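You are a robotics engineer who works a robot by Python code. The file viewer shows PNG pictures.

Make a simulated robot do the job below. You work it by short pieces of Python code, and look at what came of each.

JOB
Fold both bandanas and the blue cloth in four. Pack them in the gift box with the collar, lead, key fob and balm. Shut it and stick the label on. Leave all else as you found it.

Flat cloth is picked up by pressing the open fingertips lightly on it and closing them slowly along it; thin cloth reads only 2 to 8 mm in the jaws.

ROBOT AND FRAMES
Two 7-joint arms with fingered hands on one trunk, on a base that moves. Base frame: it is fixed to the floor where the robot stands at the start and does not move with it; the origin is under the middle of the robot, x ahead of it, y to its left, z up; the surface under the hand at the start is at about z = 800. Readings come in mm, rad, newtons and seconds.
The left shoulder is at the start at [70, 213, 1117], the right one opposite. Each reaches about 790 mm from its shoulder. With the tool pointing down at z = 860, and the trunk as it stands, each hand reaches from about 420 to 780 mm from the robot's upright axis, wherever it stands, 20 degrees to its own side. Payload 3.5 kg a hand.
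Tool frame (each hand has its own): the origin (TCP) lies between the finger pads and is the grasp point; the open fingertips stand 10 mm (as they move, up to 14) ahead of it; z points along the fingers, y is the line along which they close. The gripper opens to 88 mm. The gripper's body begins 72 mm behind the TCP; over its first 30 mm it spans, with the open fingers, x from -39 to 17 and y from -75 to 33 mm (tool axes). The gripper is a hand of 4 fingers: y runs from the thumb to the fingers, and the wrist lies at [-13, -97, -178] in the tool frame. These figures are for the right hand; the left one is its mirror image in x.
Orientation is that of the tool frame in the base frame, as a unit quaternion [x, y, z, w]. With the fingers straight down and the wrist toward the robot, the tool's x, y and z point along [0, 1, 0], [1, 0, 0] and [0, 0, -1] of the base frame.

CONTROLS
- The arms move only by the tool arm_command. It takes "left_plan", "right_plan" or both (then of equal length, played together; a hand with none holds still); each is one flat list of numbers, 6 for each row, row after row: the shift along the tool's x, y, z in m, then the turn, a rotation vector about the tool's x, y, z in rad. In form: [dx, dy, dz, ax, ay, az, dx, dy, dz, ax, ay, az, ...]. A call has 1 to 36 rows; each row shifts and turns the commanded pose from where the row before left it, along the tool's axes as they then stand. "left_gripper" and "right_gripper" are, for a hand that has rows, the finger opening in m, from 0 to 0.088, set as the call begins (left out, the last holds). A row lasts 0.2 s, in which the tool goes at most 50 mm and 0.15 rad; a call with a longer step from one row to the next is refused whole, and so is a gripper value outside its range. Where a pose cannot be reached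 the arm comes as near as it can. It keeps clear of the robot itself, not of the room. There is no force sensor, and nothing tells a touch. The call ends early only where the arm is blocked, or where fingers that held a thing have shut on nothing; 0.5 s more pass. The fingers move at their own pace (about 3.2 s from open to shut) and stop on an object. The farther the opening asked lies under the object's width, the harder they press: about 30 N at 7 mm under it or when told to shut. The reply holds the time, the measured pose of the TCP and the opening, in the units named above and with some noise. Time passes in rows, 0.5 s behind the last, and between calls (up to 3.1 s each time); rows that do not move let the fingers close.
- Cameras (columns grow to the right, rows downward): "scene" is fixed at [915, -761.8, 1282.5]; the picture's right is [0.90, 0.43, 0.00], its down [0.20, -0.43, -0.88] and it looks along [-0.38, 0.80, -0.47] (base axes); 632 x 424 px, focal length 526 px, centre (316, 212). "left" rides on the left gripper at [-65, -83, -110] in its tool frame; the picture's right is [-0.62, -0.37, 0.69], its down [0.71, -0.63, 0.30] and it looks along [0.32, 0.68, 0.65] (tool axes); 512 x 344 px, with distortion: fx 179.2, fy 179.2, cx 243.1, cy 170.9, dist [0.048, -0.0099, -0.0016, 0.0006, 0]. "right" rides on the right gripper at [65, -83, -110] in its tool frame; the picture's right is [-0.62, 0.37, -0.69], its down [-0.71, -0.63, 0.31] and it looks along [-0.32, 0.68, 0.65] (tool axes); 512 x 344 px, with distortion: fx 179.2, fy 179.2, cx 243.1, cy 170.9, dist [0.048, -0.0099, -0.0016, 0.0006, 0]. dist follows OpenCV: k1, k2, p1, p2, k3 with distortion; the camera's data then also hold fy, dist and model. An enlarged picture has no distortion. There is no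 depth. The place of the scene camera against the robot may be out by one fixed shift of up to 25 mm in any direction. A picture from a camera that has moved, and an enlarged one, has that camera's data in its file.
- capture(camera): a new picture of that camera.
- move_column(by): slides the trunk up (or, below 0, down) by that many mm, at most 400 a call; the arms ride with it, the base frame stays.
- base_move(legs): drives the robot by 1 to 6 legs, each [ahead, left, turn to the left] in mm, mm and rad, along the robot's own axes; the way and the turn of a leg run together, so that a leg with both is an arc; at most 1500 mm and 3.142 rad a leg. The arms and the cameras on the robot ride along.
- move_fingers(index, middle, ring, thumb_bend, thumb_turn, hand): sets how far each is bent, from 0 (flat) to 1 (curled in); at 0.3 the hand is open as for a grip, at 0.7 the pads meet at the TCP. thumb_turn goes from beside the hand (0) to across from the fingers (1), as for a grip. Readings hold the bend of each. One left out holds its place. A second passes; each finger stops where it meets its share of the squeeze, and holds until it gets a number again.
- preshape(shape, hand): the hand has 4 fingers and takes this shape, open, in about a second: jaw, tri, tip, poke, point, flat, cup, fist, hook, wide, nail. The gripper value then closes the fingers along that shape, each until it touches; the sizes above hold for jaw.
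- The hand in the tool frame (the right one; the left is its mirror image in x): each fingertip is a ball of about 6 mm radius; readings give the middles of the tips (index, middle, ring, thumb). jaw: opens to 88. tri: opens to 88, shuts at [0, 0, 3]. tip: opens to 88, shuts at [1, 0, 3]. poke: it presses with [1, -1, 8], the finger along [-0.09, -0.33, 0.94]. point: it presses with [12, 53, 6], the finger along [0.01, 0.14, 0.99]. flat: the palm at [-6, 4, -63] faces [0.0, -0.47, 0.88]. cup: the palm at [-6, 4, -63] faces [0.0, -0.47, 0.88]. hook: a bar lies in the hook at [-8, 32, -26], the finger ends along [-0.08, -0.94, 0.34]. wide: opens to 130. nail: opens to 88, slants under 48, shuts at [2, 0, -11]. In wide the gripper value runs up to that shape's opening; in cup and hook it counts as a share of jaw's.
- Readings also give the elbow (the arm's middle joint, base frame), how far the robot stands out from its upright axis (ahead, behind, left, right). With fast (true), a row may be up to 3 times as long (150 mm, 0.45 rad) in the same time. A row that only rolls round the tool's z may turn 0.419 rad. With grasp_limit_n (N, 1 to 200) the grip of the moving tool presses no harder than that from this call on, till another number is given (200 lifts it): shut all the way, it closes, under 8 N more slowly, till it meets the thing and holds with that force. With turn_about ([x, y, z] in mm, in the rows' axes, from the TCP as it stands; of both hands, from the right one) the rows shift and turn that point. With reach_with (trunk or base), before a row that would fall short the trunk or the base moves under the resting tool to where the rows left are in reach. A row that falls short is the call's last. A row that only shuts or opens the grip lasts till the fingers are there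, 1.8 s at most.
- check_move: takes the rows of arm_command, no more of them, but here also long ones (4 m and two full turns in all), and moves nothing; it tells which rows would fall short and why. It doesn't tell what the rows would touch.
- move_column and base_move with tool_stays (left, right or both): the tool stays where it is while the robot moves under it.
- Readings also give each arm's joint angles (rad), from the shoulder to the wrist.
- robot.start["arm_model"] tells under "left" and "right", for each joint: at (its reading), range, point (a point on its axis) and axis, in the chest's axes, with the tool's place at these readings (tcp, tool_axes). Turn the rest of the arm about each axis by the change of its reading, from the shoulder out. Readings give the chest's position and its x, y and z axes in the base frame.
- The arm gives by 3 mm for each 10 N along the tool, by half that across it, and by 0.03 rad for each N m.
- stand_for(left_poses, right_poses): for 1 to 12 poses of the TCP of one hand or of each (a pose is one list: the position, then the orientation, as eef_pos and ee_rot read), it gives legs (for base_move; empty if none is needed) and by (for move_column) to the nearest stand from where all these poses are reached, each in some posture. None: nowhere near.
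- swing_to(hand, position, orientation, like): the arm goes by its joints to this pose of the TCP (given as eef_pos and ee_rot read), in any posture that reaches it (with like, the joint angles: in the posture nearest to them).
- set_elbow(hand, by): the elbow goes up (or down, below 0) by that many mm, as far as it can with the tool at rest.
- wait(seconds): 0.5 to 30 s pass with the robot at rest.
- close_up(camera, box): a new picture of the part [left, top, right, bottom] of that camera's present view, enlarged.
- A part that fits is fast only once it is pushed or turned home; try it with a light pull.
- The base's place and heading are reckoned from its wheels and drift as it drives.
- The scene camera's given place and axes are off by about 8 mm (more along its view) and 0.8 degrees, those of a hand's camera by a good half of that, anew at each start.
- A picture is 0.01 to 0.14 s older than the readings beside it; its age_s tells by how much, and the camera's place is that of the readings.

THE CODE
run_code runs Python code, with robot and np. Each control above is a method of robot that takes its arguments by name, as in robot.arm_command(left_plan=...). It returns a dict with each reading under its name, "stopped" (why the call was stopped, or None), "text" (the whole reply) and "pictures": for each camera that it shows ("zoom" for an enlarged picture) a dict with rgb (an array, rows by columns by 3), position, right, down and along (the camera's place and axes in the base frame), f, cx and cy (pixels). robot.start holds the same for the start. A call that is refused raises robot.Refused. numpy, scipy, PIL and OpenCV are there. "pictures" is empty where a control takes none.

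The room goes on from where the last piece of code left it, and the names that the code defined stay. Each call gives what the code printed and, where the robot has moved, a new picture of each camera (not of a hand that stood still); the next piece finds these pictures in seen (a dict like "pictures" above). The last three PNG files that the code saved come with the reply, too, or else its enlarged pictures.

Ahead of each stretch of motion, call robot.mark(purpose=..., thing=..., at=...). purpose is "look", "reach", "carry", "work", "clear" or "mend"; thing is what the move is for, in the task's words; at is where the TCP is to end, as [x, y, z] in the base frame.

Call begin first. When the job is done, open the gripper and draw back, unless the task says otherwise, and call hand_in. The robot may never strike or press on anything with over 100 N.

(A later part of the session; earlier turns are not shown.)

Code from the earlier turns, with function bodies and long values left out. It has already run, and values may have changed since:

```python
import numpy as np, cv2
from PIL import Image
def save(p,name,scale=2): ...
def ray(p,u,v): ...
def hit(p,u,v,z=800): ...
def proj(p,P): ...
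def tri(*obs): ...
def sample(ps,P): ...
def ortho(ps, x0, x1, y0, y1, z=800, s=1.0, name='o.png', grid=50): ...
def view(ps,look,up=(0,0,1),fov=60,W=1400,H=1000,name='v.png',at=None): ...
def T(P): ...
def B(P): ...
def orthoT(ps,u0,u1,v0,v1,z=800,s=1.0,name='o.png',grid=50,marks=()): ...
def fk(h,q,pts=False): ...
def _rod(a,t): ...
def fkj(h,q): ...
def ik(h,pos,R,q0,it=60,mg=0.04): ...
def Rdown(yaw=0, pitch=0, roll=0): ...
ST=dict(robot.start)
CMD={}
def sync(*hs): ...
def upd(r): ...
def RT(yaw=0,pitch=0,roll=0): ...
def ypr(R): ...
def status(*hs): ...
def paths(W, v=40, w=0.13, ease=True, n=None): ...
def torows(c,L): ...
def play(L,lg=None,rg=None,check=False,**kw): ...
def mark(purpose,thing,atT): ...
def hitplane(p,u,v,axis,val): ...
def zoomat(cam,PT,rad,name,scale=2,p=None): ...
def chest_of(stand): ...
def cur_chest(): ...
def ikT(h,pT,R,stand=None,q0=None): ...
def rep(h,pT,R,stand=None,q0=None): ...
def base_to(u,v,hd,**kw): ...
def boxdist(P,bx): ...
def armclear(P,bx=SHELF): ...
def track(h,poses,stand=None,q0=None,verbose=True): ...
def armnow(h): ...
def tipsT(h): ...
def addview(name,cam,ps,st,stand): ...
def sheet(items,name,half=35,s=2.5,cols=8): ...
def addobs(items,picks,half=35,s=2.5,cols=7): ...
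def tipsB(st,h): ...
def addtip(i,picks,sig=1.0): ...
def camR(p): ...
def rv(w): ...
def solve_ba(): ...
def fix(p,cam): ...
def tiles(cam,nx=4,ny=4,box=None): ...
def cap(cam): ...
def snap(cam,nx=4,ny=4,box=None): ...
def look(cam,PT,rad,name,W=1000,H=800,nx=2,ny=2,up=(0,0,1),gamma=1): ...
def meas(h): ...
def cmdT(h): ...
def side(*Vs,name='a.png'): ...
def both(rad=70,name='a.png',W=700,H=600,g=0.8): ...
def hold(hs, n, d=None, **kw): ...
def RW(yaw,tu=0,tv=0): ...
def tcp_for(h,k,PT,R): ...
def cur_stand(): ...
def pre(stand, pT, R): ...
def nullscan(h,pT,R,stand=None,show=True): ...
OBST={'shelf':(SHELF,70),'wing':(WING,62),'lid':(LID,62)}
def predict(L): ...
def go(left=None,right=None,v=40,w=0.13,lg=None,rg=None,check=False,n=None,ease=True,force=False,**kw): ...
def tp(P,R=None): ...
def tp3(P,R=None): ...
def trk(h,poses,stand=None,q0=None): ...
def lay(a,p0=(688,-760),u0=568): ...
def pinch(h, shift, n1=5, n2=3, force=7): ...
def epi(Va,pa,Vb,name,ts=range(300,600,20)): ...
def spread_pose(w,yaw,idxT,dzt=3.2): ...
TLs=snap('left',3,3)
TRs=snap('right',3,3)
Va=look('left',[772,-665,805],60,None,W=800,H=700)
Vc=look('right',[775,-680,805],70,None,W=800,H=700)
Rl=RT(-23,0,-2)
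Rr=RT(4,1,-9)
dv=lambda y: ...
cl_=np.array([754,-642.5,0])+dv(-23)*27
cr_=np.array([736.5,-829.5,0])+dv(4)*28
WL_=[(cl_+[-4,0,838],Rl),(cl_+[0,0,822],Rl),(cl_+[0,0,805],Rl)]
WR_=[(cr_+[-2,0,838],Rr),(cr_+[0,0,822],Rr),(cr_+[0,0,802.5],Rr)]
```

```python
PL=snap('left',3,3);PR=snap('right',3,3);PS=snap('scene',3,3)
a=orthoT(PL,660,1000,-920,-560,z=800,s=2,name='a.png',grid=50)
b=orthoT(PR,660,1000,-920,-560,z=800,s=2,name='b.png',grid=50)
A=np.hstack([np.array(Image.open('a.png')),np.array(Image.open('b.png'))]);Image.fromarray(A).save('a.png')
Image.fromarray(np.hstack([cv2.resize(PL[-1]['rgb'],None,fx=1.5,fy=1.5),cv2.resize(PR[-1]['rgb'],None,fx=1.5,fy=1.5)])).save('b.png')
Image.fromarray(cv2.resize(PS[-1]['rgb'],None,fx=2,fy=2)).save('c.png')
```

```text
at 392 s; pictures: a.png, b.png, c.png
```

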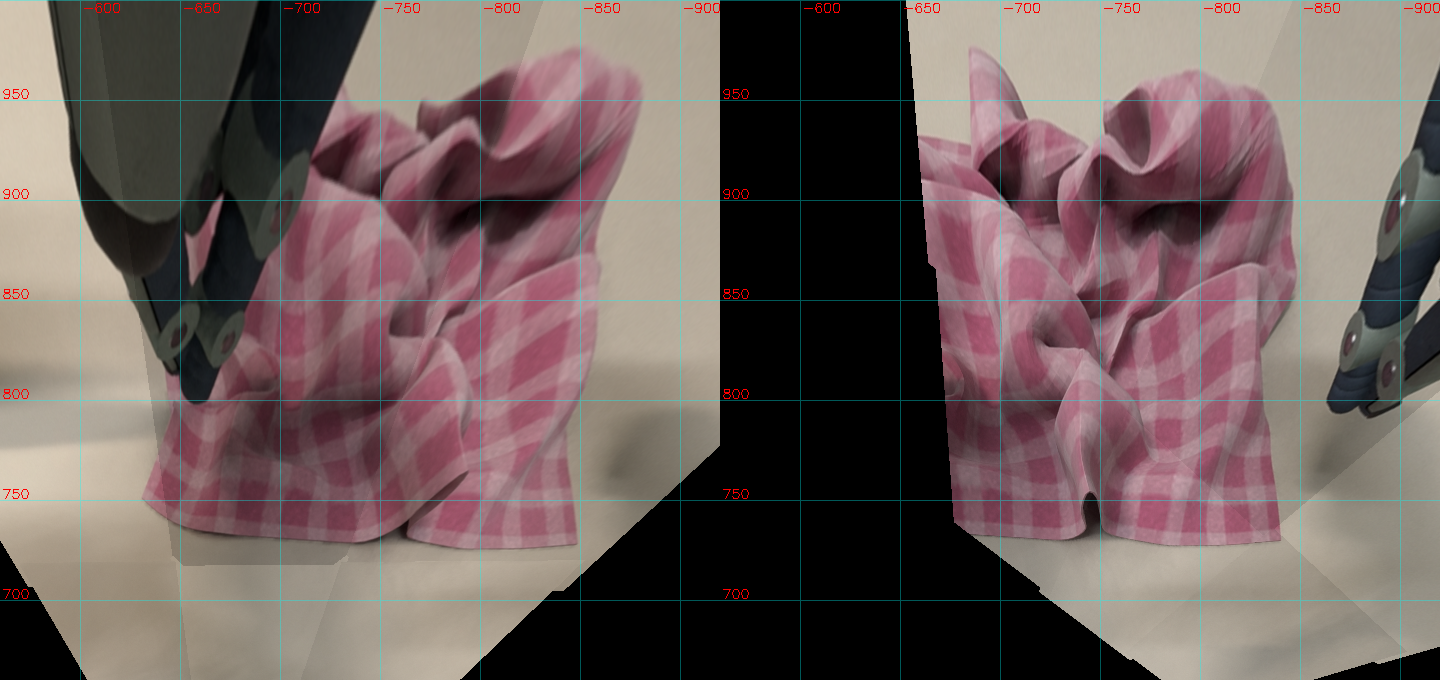

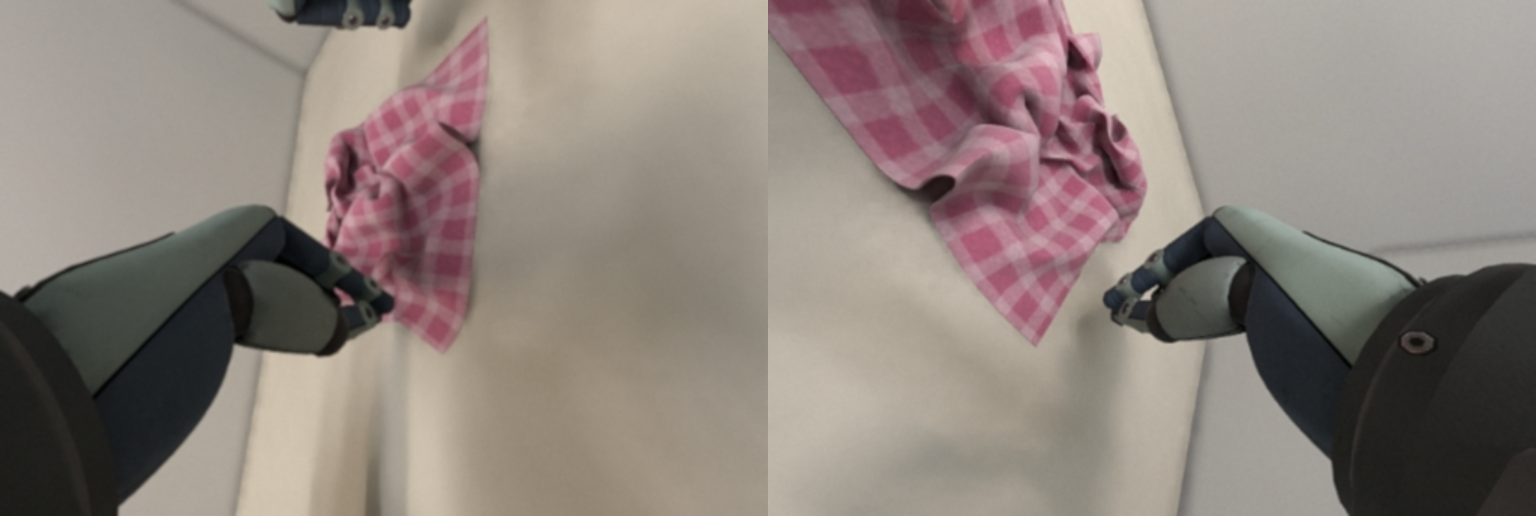

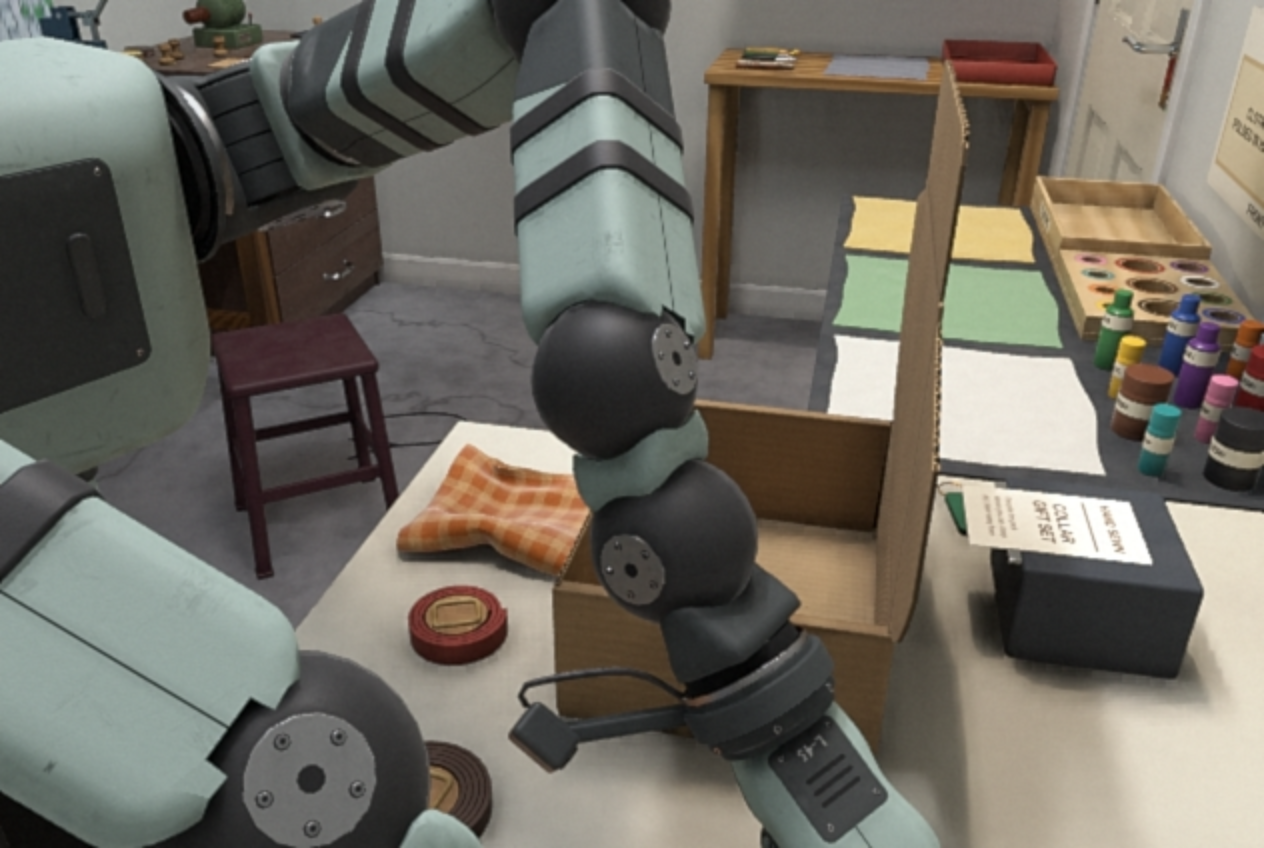

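```python
VL=look('left',(775,-680,800),90,'a.png',W=1100,H=850,gamma=0.8)
VR=look('right',(775,-760,800),110,'b.png',W=1100,H=850,gamma=0.8)
print(T(np.array(VL['position'])),T(np.array(VR['position'])))
print(np.array(ST['left_fingertips']),np.array(ST['right_fingertips']))
```

```text
[ 636.3 -655.6  935.7] [ 664.3 -749.5  935.4]
[[ -3.7  -3.9   0.4]
 [  8.2  -2.7 -42.7]
 [ 21.3  -5.6 -49. ]
 [  6.2   1.7   0.9]] [[  3.2  -2.6   1.3]
 [ -7.1  -3.  -40.8]
 [-20.9  -6.1 -46.9]
 [ -6.6  -0.3   2.1]]
at 396 s; pictures: a.png, b.png
```

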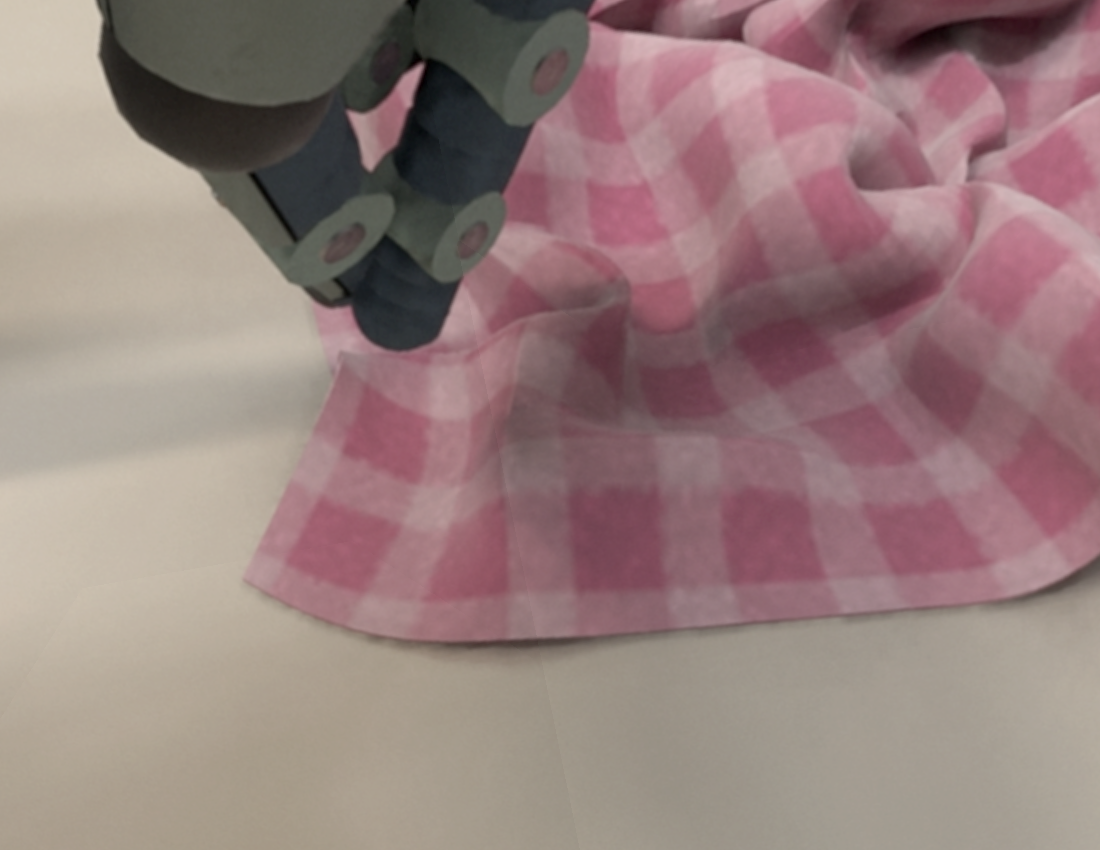

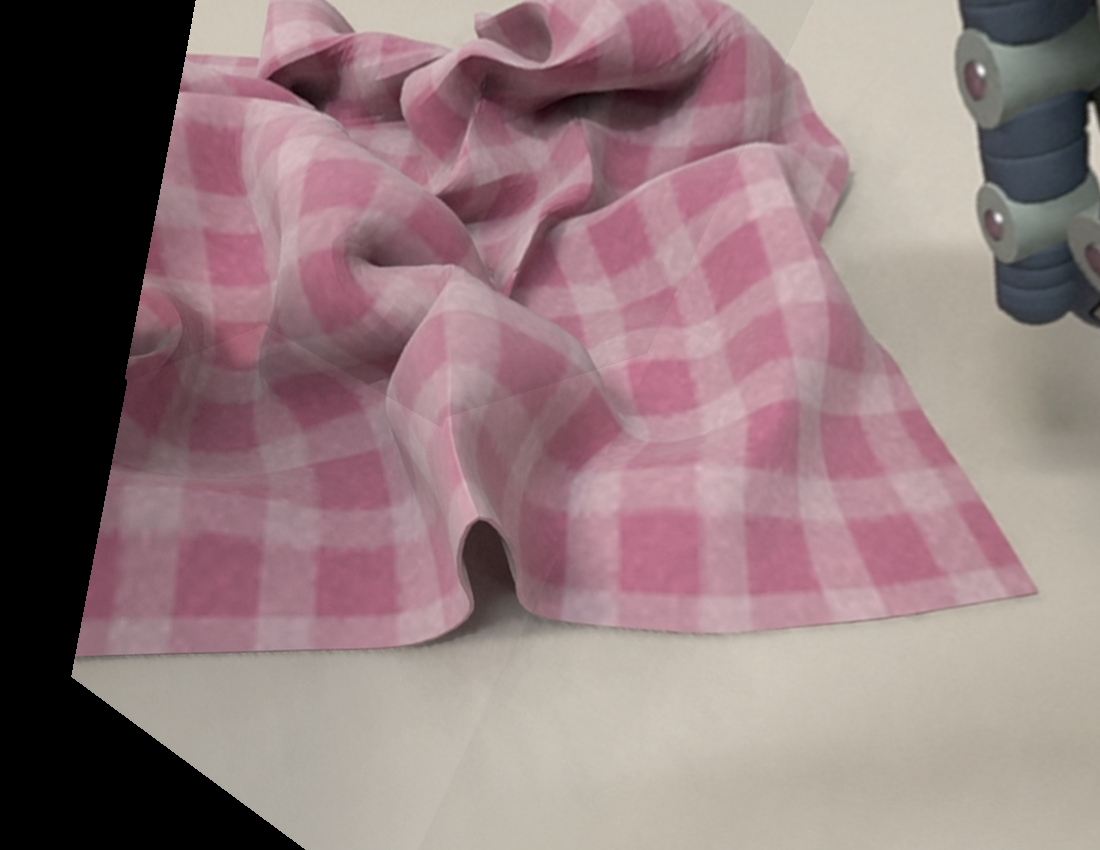

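```python
for yw,ro in ((-60,6),(-60,9),(-55,6),(-65,9)):
    R=RT(yw,0,ro);p=np.array([750,-642,805.])+27*dv(yw)
    trk('left',[(p,R)])
for yw,ro in ((4,-9),(0,-10),(0,-12),(-5,-9),(10,-14),(-10,-6)):
    R=RT(yw,1,ro);p=np.array([737,-828,803.])+28*dv(yw)
    trk('right',[(p,R)])
print(armclear(armnow('right')))
```

```text
l [ 764. -665.  805.] [-60.  -0.   6.] OK q 1.90 0.17 0.61 1.33 0.29 -0.01 -0.85 elb [ 595. -390. 1170.] j5 [ 682. -550. 1040.] {'shelf': 360, 'wing': 47, 'lid': 105} cam [ 656. -632.  908.]
   l [ 764. -665.  805.] [-60.  -0.   9.] OK q 1.91 0.14 0.60 1.35 0.31 0.03 -0.85 elb [ 591. -396. 1173.] j5 [ 674. -556. 1041.] {'shelf': 359, 'wing': 54, 'lid': 114} cam [ 651. -634.  903.]
   l [ 765. -664.  805.] [-55.  -0.   6.] OK q 1.90 0.16 0.63 1.33 0.35 0.03 -0.77 elb [ 593. -394. 1171.] j5 [ 677. -556. 1042.] {'shelf': 359, 'wing': 51, 'lid': 112} cam [ 656. -640.  908.]
   l [ 761. -666.  805.] [-65.  -0.   9.] OK q 1.91 0.16 0.59 1.35 0.25 -0.00 -0.93 elb [ 593. -392. 1173.] j5 [ 679. -549. 1040.] {'shelf': 360, 'wing': 51, 'lid': 107} cam [ 653. -626.  903.]
   r [ 765. -826.  803.] [ 4.  1. -9.] OK q 1.75 -0.05 0.44 0.84 0.21 -0.24 -0.72 elb [ 411. -782. 1125.] j5 [ 609. -803. 1024.] {'shelf': 56, 'wing': 251, 'lid': 344} cam [ 675. -751.  900.]
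   r [ 765. -828.  803.] [  0.   1. -10.] OK q 1.75 -0.07 0.44 0.84 0.28 -0.21 -0.67 elb [ 413. -776. 1126.] j5 [ 612. -792. 1025.] {'shelf': 62, 'wing': 250, 'lid': 344} cam [ 680. -745.  899.]
   r [ 765. -828.  803.] [  0.   1. -12.] OK q 1.76 -0.09 0.43 0.85 0.30 -0.18 -0.67 elb [ 415. -771. 1127.] j5 [ 613. -785. 1025.] {'shelf': 66, 'wing': 246, 'lid': 339} cam [ 680. -742.  896.]
   r [ 765. -830.  803.] [-5.  1. -9.] OK q 1.74 -0.08 0.45 0.82 0.33 -0.20 -0.61 elb [ 415. -772. 1124.] j5 [ 615. -786. 1026.] {'shelf': 65, 'wing': 249, 'lid': 340} cam [ 688. -742.  900.]
   r [ 765. -823.  803.] [ 10.   1. -14.] OK q 1.77 -0.06 0.40 0.89 0.18 -0.19 -0.80 elb [ 412. -779. 1131.] j5 [ 606. -797. 1023.] {'shelf': 60, 'wing': 249, 'lid': 343} cam [ 666. -750.  893.]
   r [ 765. -833.  803.] [-10.   1.  -6.] OK q 1.73 -0.07 0.48 0.80 0.37 -0.21 -0.54 elb [ 414. -774. 1121.] j5 [ 616. -788. 1026.] {'shelf': 63, 'wing': 250, 'lid': 342} cam [ 694. -743.  904.]
75.46700743956187
at 396 s; pictures: none, as the robot has not moved
```

```python
print(cur_stand())
Rl=RT(-58,0,9);pl=np.array([750,-642,805.])+27*dv(-58)
Rr=RT(4,1,-10);pr=np.array([737,-828,803.])+28*dv(4)
cs=cur_stand()
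for z in (1040,1070,1099,1130):
    print(z);trk('right',[(pr,Rr)],stand=(cs[0],cs[1],cs[2],z));trk('left',[(pl,Rl)],stand=(cs[0],cs[1],cs[2],z))
for hd in (-20,-15):
    print(hd);trk('right',[(pr,Rr)],stand=(cs[0],cs[1],hd,1099));trk('left',[(pl,Rl)],stand=(cs[0],cs[1],hd,1099))
```

```text
(np.float64(165.26662555642346), np.float64(-453.29481849806416), np.float64(-26.407212406061266))
1040
   r [ 765. -826.  803.] [  4.   1. -10.] OK q 1.87 -0.05 0.45 0.89 0.26 -0.30 -0.72 elb [ 401. -777. 1104.] j5 [ 607. -797. 1020.] {'shelf': 56, 'wing': 251, 'lid': 344} cam [ 675. -749.  899.]
   l [ 764. -665.  805.] [-58.  -0.   9.] OK q 2.03 0.16 0.65 1.38 0.41 -0.04 -0.80 elb [ 579. -386. 1150.] j5 [ 667. -558. 1038.] {'shelf': 359, 'wing': 56, 'lid': 121} cam [ 651. -638.  903.]
1070
   r [ 765. -826.  803.] [  4.   1. -10.] OK q 1.80 -0.05 0.44 0.85 0.24 -0.27 -0.72 elb [ 405. -777. 1113.] j5 [ 608. -798. 1022.] {'shelf': 57, 'wing': 251, 'lid': 344} cam [ 675. -749.  899.]
   l [ 764. -665.  805.] [-58.  -0.   9.] OK q 1.96 0.15 0.63 1.36 0.37 0.00 -0.81 elb [ 584. -392. 1162.] j5 [ 669. -559. 1040.] {'shelf': 357, 'wing': 56, 'lid': 119} cam [ 651. -638.  903.]
1099
   r [ 765. -826.  803.] [  4.   1. -10.] OK q 1.73 -0.07 0.43 0.79 0.22 -0.25 -0.73 elb [ 408. -775. 1120.] j5 [ 609. -798. 1023.] {'shelf': 60, 'wing': 251, 'lid': 344} cam [ 675. -749.  899.]
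   l [ 764. -665.  805.] [-58.  -0.   9.] OK q 1.90 0.13 0.61 1.33 0.34 0.04 -0.82 elb [ 587. -398. 1171.] j5 [ 671. -559. 1041.] {'shelf': 357, 'wing': 56, 'lid': 118} cam [ 651. -638.  903.]
1130
   r [ 765. -826.  803.] [  4.   1. -10.] OK q 1.63 -0.08 0.41 0.70 0.20 -0.25 -0.74 elb [ 411. -771. 1122.] j5 [ 609. -798. 1023.] {'shelf': 65, 'wing': 251, 'lid': 344} cam [ 675. -749.  899.]
   l [ 764. -665.  805.] [-58.  -0.   9.] OK q 1.82 0.12 0.58 1.28 0.30 0.06 -0.83 elb [ 590. -405. 1180.] j5 [ 673. -559. 1042.] {'shelf': 357, 'wing': 56, 'lid': 117} cam [ 651. -638.  903.]
-20
   r [ 765. -826.  803.] [  4.   1. -10.] OK q 1.82 0.10 0.40 1.03 0.21 -0.13 -0.71 elb [ 424. -792. 1148.] j5 [ 613. -803. 1029.] {'shelf': 57, 'wing': 192, 'lid': 287} cam [ 675. -749.  899.]
   l [ 764. -665.  805.] [-58.  -0.   9.] OK q 1.84 -0.02 0.64 1.16 0.34 -0.05 -0.84 elb [ 566. -397. 1155.] j5 [ 666. -558. 1038.] {'shelf': 392, 'wing': 51, 'lid': 103} cam [ 651. -638.  903.]
-15
   r [ 765. -826.  803.] [  4.   1. -10.] OK q 1.88 0.22 0.37 1.17 0.20 -0.06 -0.71 elb [ 436. -801. 1164.] j5 [ 616. -805. 1032.] {'shelf': 61, 'wing': 145, 'lid': 241} cam [ 675. -749.  899.]
   l [ 764. -665.  805.] [-58.  -0.   9.] OK q 1.79 -0.15 0.66 1.00 0.34 -0.14 -0.87 elb [ 547. -398. 1139.] j5 [ 661. -558. 1034.] {'shelf': 389, 'wing': 45, 'lid': 68} cam [ 651. -638.  903.]
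at 396 s; pictures: none, as the robot has not moved
```

```python
OBST['shelf']=(OBST['shelf'][0],64);OBST['wing']=(OBST['wing'][0],53)
Rl=RT(-58,0,9);pl=np.array([749,-643,805.])+27*dv(-58)
Rr=RT(1.5,1,-13);pr=np.array([737,-826,803.])+28*dv(1.5)
mark('reach','pink bandana corners',pl)
go(left=[(pl+[0,0,19],Rl)],right=[(pr+[0,0,17],Rr)],v=8,w=0.06,lg=42,rg=43,n=7,grasp_limit_n=15)
status();print(tipsT('left')[[0,3]],tipsT('right')[[0,3]])
VL2,VR2=both(70,'a.png',W=760,H=640)
```

```text
left T [ 763.2 -666.7  823.3] ypr [-58.   -0.    9.2] w 41.2 err [-0.1 -0.8 -0.7] elb [ 585.  -395.9 1189.9] q [1.96, 0.14, 0.62, 1.4, 0.36, 0.05, -0.8]
right T [ 765.6 -825.   819.3] ypr [  1.6   0.8 -13.2] w 43.2 err [ 0.6  0.3 -0.7] elb [ 411.7 -768.1 1143.1] q [1.81, -0.1, 0.43, 0.89, 0.3, -0.19, -0.68]
t 398.8 stopped None base T [ 165.3 -453.3] -26.4 chest z 1099.4
[[ 779.  -689.2  819.9]
 [ 749.6 -643.1  821.2]] [[ 793.8 -825.1  816.4]
 [ 737.1 -826.5  816.6]]
at 399 s; pictures: scene, right, left, a.png
```

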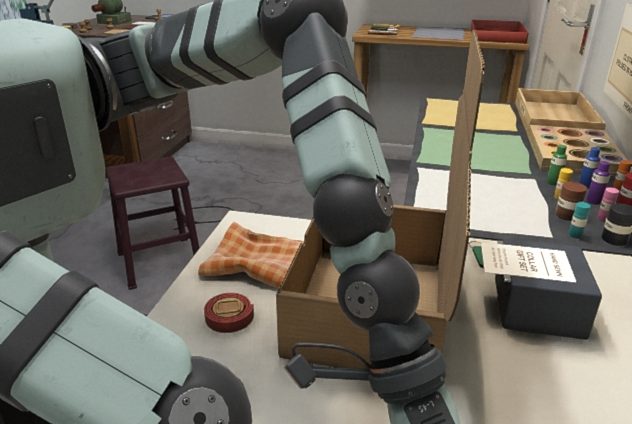

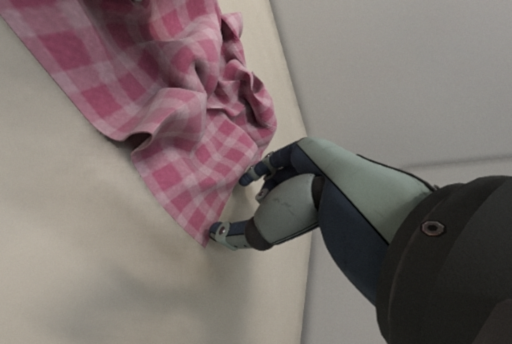

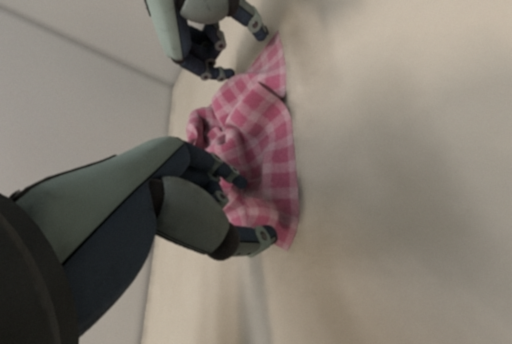

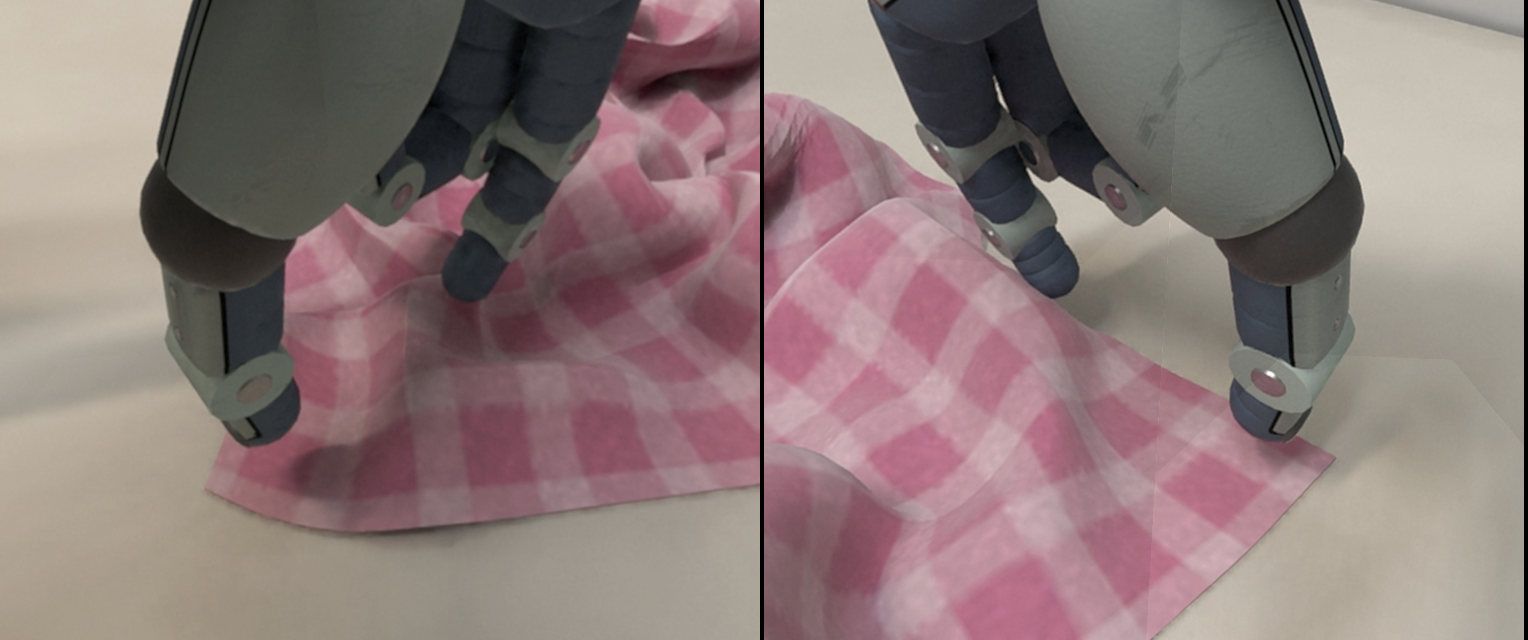

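```python
X,res=tri((VL,244,580),(VL2,205,488));print(T(X),res)
X,res=tri((VR,1039,593),(VR2,1335-764,459));print(T(X),res)
print(T(hit(VL2,205,488,798)),T(hit(VR2,1335-764,459,798)))
ims=[]
for h,V in (('left',VL2),('right',VR2)):
    im=V['rgb'].copy()
    for t in tipsT(h)[[0,3]]:
        for z,c in ((t[2],(0,255,0)),(804,(255,255,0)),(798,(0,0,255))):
            uv=proj(V,B(np.array([[t[0],t[1],z]])))[0];cv2.drawMarker(im,(int(uv[0]),int(uv[1])),c,cv2.MARKER_CROSS,12,1)
    ims.append(im)
Image.fromarray(np.hstack(ims)).save('a.png')
```

```text
[ 751.9 -630.7  798.7] [0.1, 0.1]
[ 733.8 -846.7  790.8] [0.2, 0.2]
[ 752.4 -630.7  798. ] [ 730.4 -840.3  798. ]
at 399 s; pictures: a.png
```

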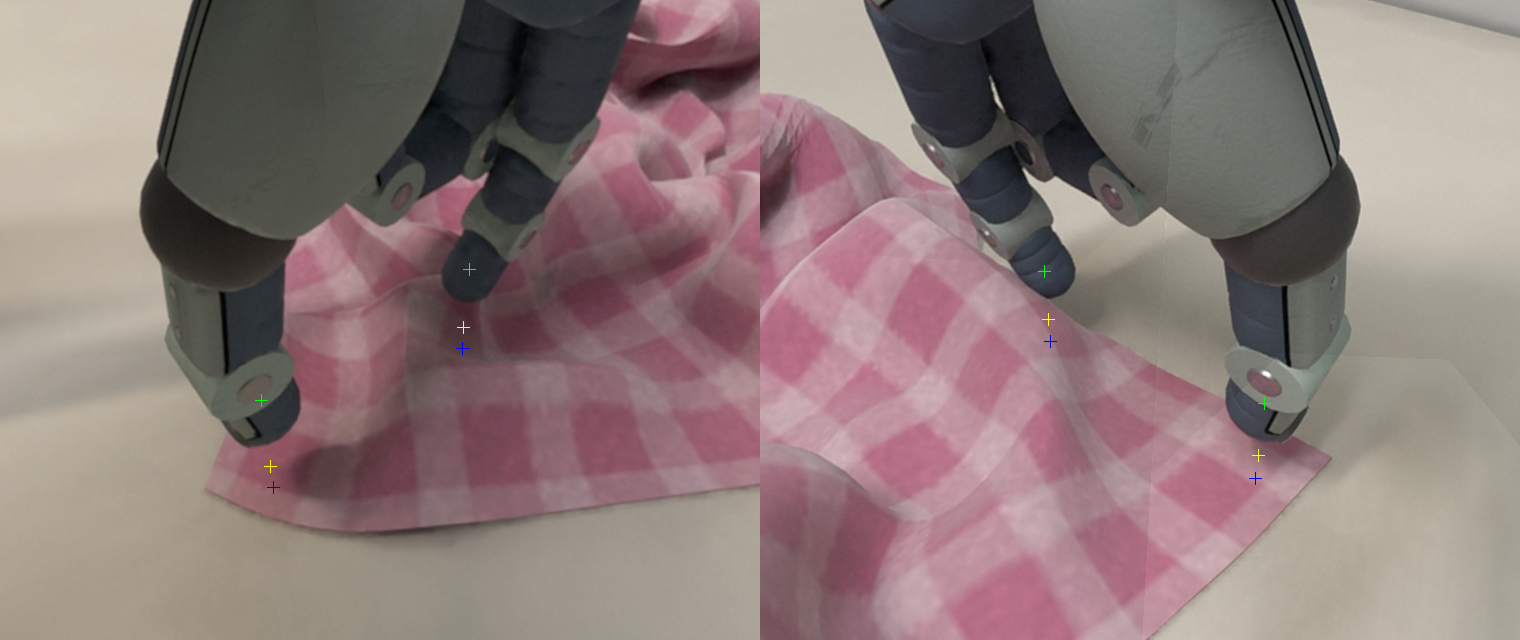

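```python
Rl=RT(-58.5,1.3,9)
go(left=[(pl+[-1,0,0.5],Rl)],right=[(pr+[0,0,0],Rr)],v=7,n=4)
status();print(tipsT('left')[[0,3]],tipsT('right')[[0,3]]);print(np.array(ST['left_fingertips'])[[0,3]],np.array(ST['right_fingertips'])[[0,3]])
VL3,VR3=both(60,'a.png',W=760,H=640)
```

```text
left T [ 761.7 -666.7  807.3] ypr [-58.5   1.3   9.2] w 41.6 err [-0.6 -0.8  1.8] elb [ 588.1 -395.5 1179. ] q [1.92, 0.15, 0.61, 1.4, 0.32, 0.09, -0.81]
right T [ 765.7 -824.8  804.7] ypr [  1.5   0.7 -13.3] w 44.0 err [0.8 0.4 1.7] elb [ 414.  -766.8 1130.1] q [1.77, -0.1, 0.41, 0.85, 0.29, -0.18, -0.68]
t 400.1 stopped None base T [ 165.3 -453.3] -26.4 chest z 1099.4
[[ 777.4 -689.4  804.5]
 [ 747.9 -641.9  805.4]] [[ 793.9 -825.   801.8]
 [ 737.1 -827.9  801.7]]
[[  0.9  27.5   3.6]
 [  0.9 -28.4   1.5]] [[ -0.1  28.1   3.4]
 [ -1.7 -28.7   3.1]]
at 400 s; pictures: scene, right, left, a.png
```

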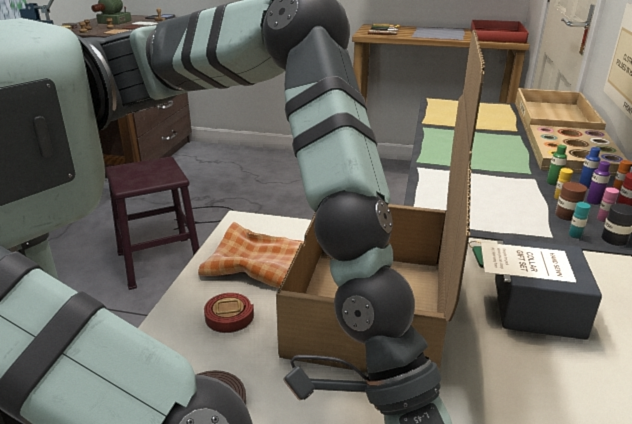

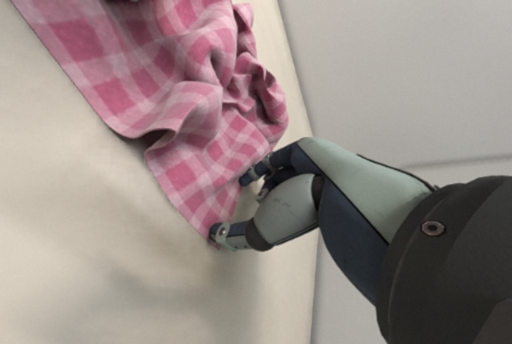

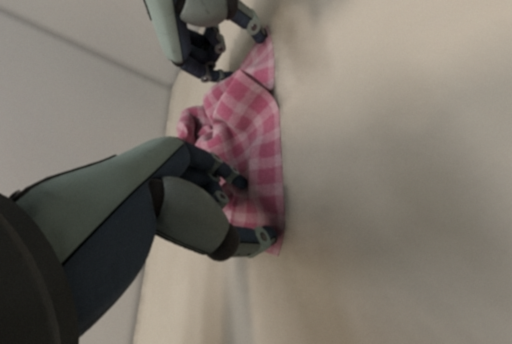

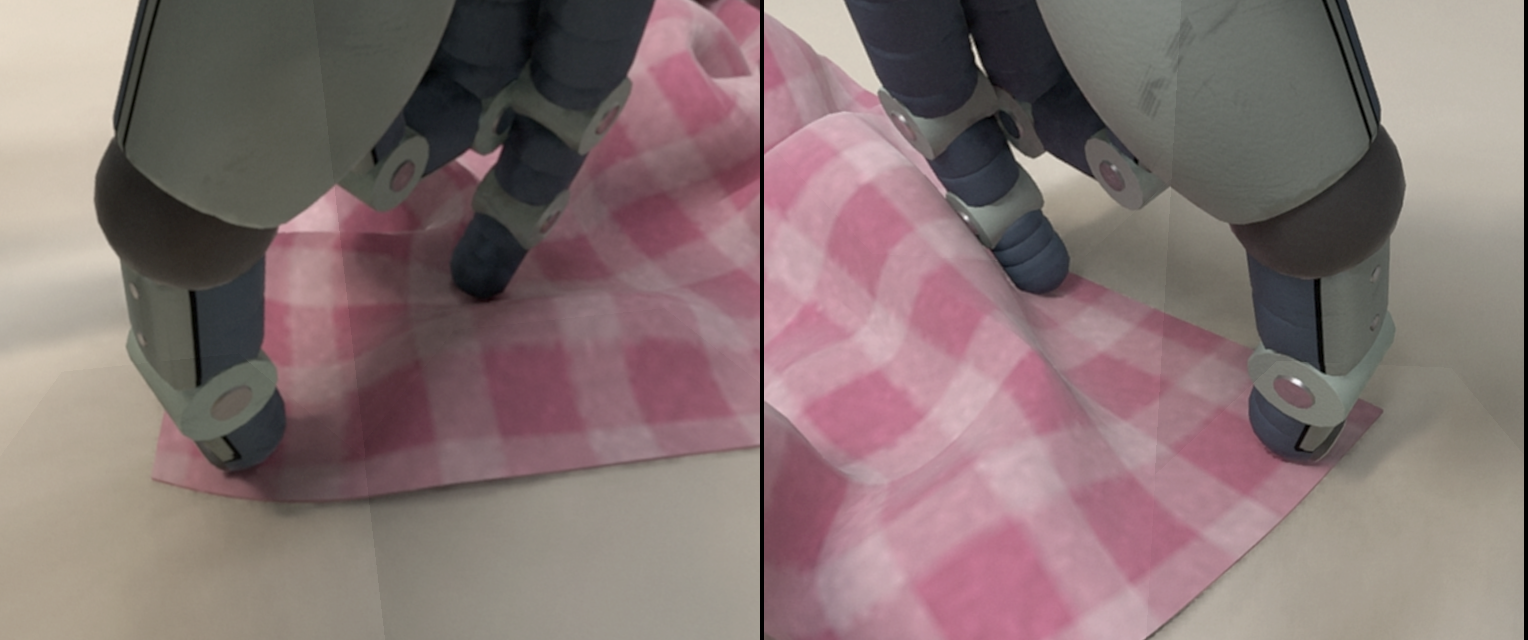

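```python
mark('reach','pink bandana corners',T(CMD['left'][0]))
pL,RL_=CMD['left'];pR,RR_=CMD['right']
RL2=RT(-58.5,0.7,9)
n1,n2=6,3
L={'left':[(pL+B(np.array([0,0,-0.5])-5*dv(-58.5)*min(1,(i+1)/n1)),RL2) for i in range(n1+n2)],
   'right':[(pR+B(np.array([0,0,-0.3])-8*dv(1.5)*min(1,(i+1)/n1)),RR_) for i in range(n1+n2)]}
play(L,lg=0,rg=0,grasp_limit_n=7)
status();print(np.array(ST['left_fingertips'])[[0,3]],np.array(ST['right_fingertips'])[[0,3]])
VL3,VR3=both(60,'a.png',W=760,H=640)
```

```text
left T [ 758.9 -662.4  807.5] ypr [-58.6   0.8   9. ] w 0.0 err [-0.8 -0.8  2.5] elb [ 588.5 -393.4 1179.8] q [1.93, 0.15, 0.6, 1.41, 0.32, 0.09, -0.81]
right T [ 757.3 -824.4  805.5] ypr [  1.5   0.8 -13.2] w 0.0 err [0.3 1.  2.8] elb [ 412.1 -771.5 1139. ] q [1.8, -0.09, 0.42, 0.93, 0.29, -0.15, -0.68]
t 402.4 stopped None base T [ 165.3 -453.3] -26.4 chest z 1099.3
[[-1.1  5.   4.3]
 [ 1.5 -9.7  3.8]] [[  2.4   1.8   2.6]
 [ -0.8 -10.3   4.1]]
at 403 s; pictures: scene, right, left, a.png
```

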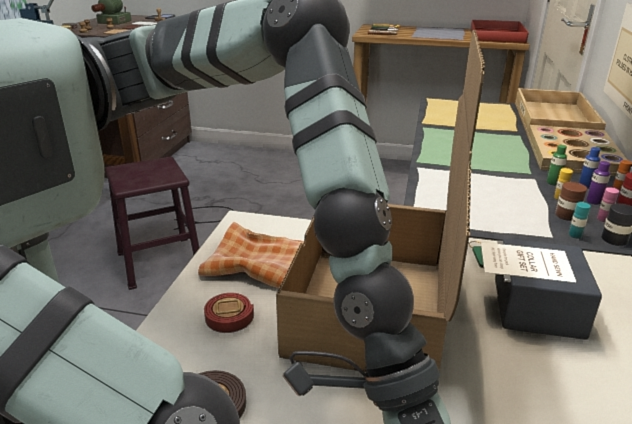

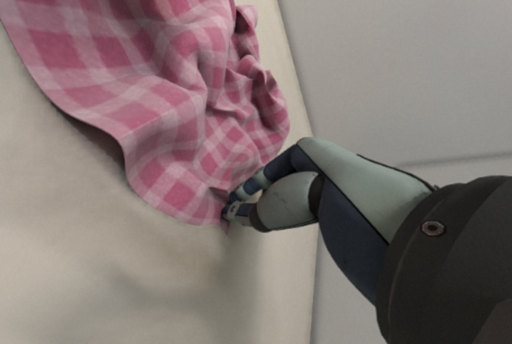

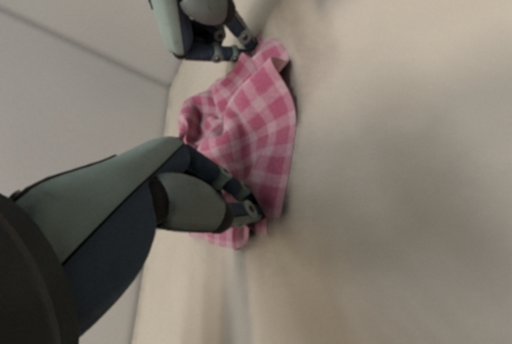

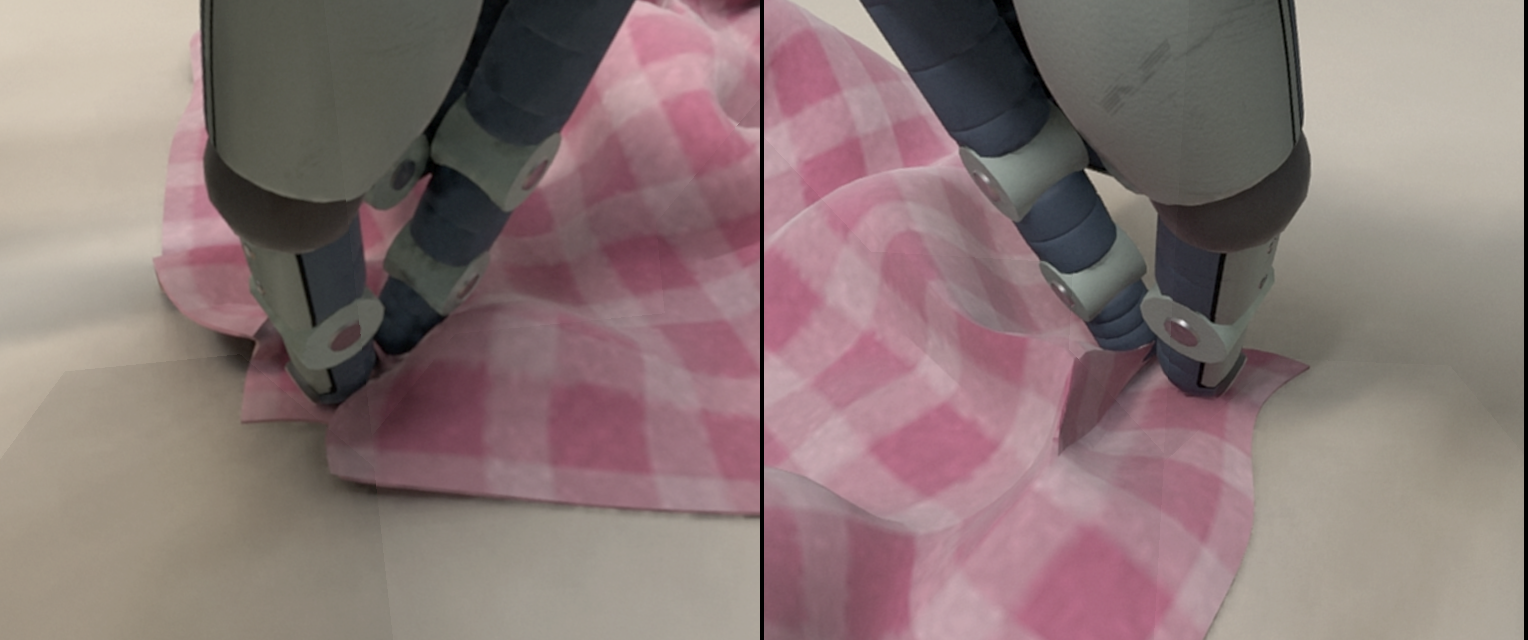

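```python
VL4,VR4=both(28,'a.png',W=760,H=700,g=0.6)
Va=look('left',T(meas('right')[0]),45,None,W=760,H=700,gamma=0.7)
side(Va,name='b.png')
```

```text
at 409 s; pictures: a.png, b.png
```

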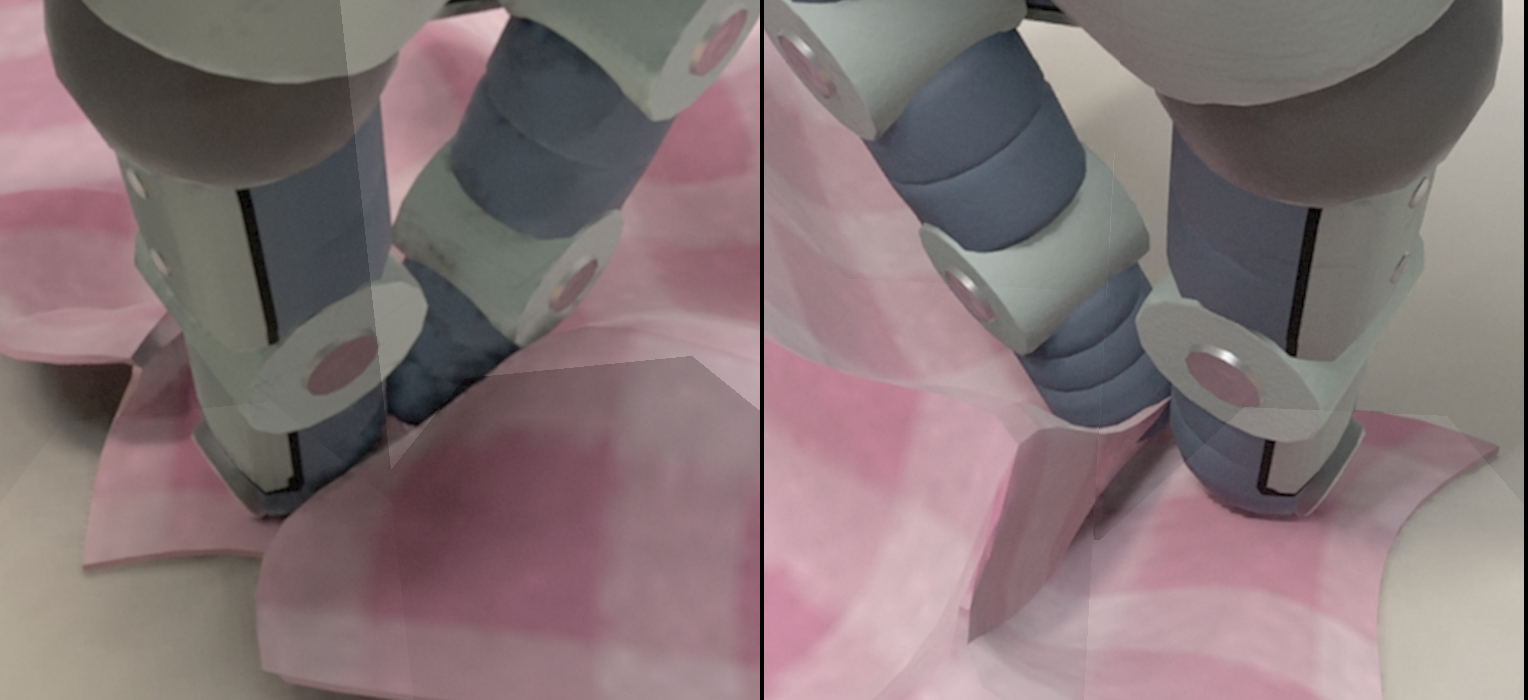

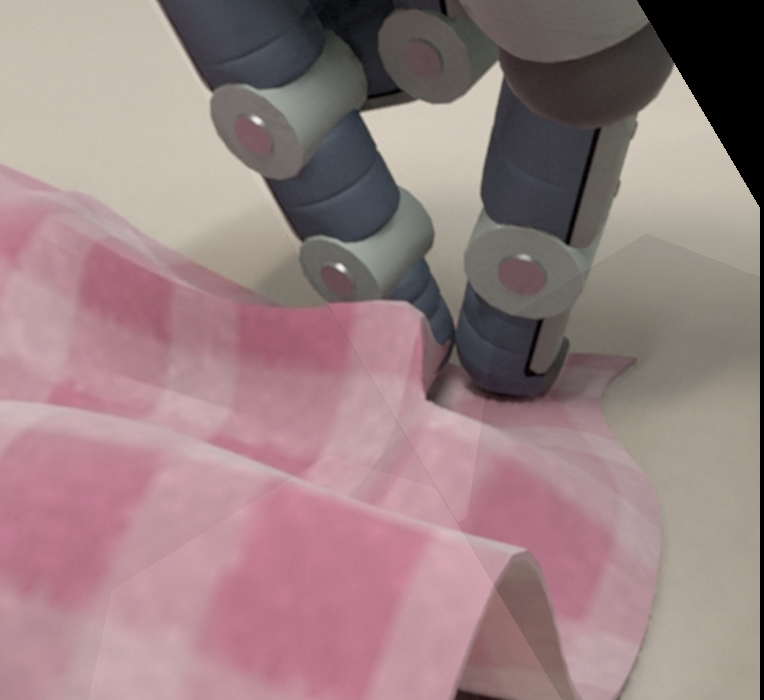

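```python
pl1=T(CMD['left'][0]);pr1=T(CMD['right'][0])
mark('carry','pink bandana',pl1+[0,0,20])
go(left=[(pl1+[0,0,20],None)],right=[(pr1+[0,0,20],None)],v=6,n=4,lg=0,rg=0,grasp_limit_n=10)
status();print(np.array(ST['left_fingertips'])[[0,3]],np.array(ST['right_fingertips'])[[0,3]])
VL5,VR5=both(60,'a.png',W=760,H=700,g=0.7)
```

```text
left T [ 759.6 -662.8  825.2] ypr [-58.6   0.7   9. ] w 0.0 err [-0.1 -1.1  0.2] elb [ 585.7 -388.6 1195.2] q [1.98, 0.16, 0.61, 1.44, 0.34, 0.07, -0.8]
right T [ 757.6 -825.2  822.1] ypr [  1.6   0.8 -13.2] w 0.0 err [ 0.7  0.2 -0.6] elb [ 408.7 -772.6 1154. ] q [1.85, -0.08, 0.43, 0.97, 0.3, -0.15, -0.67]
t 410.6 stopped None base T [ 165.3 -453.3] -26.4 chest z 1099.2
[[-1.8  1.9  3.2]
 [ 1.6 -8.2  4.3]] [[ 1.2  1.3  2.6]
 [-3.8 -4.3  1.5]]
at 412 s; pictures: scene, right, left, a.png
```

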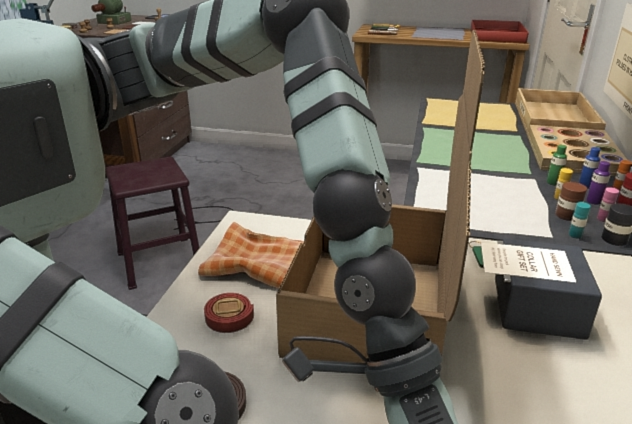

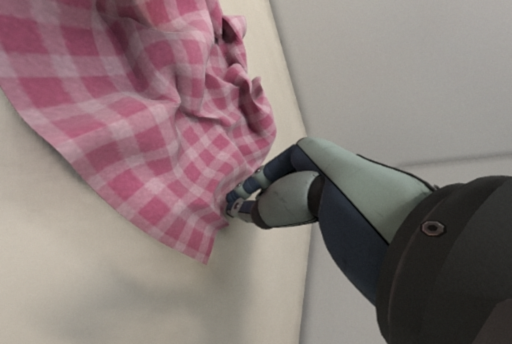

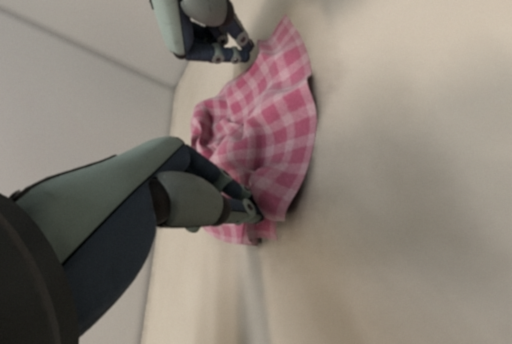

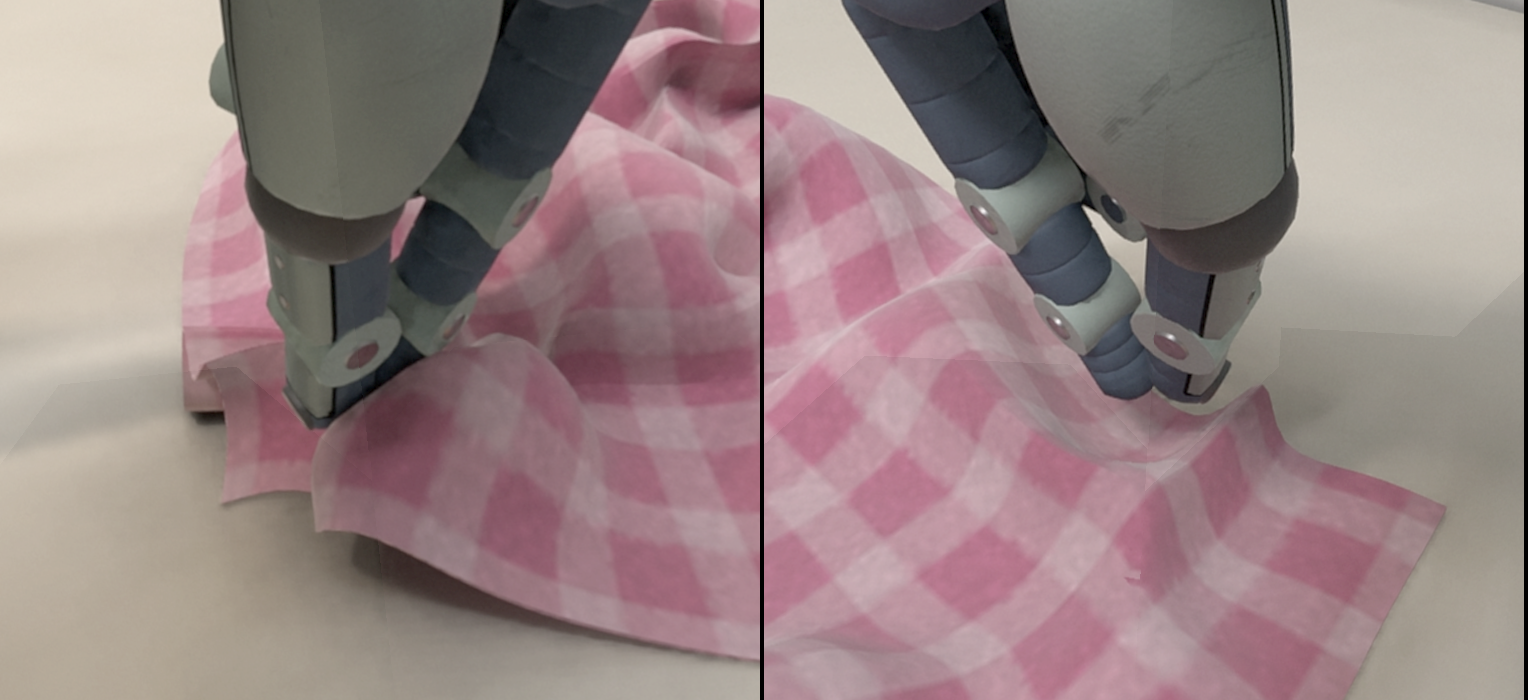

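```python
PL=snap('left',3,3);PR=snap('right',3,3)
a=orthoT(PL,660,860,-900,-700,z=798,s=3.6,name='a.png',grid=20)
b=orthoT(PR,660,860,-900,-700,z=796,s=3.6,name='b.png',grid=20)
A=np.hstack([np.array(Image.open('a.png')),np.array(Image.open('b.png'))]);Image.fromarray(A).save('a.png')
Va=look('left',(745,-815,805),60,None,W=760,H=700,gamma=0.8);Vb=look('right',(745,-815,805),60,None,W=760,H=700,gamma=0.8)
side(Va,Vb,name='b.png')
```

```text
at 414 s; pictures: a.png, b.png
```

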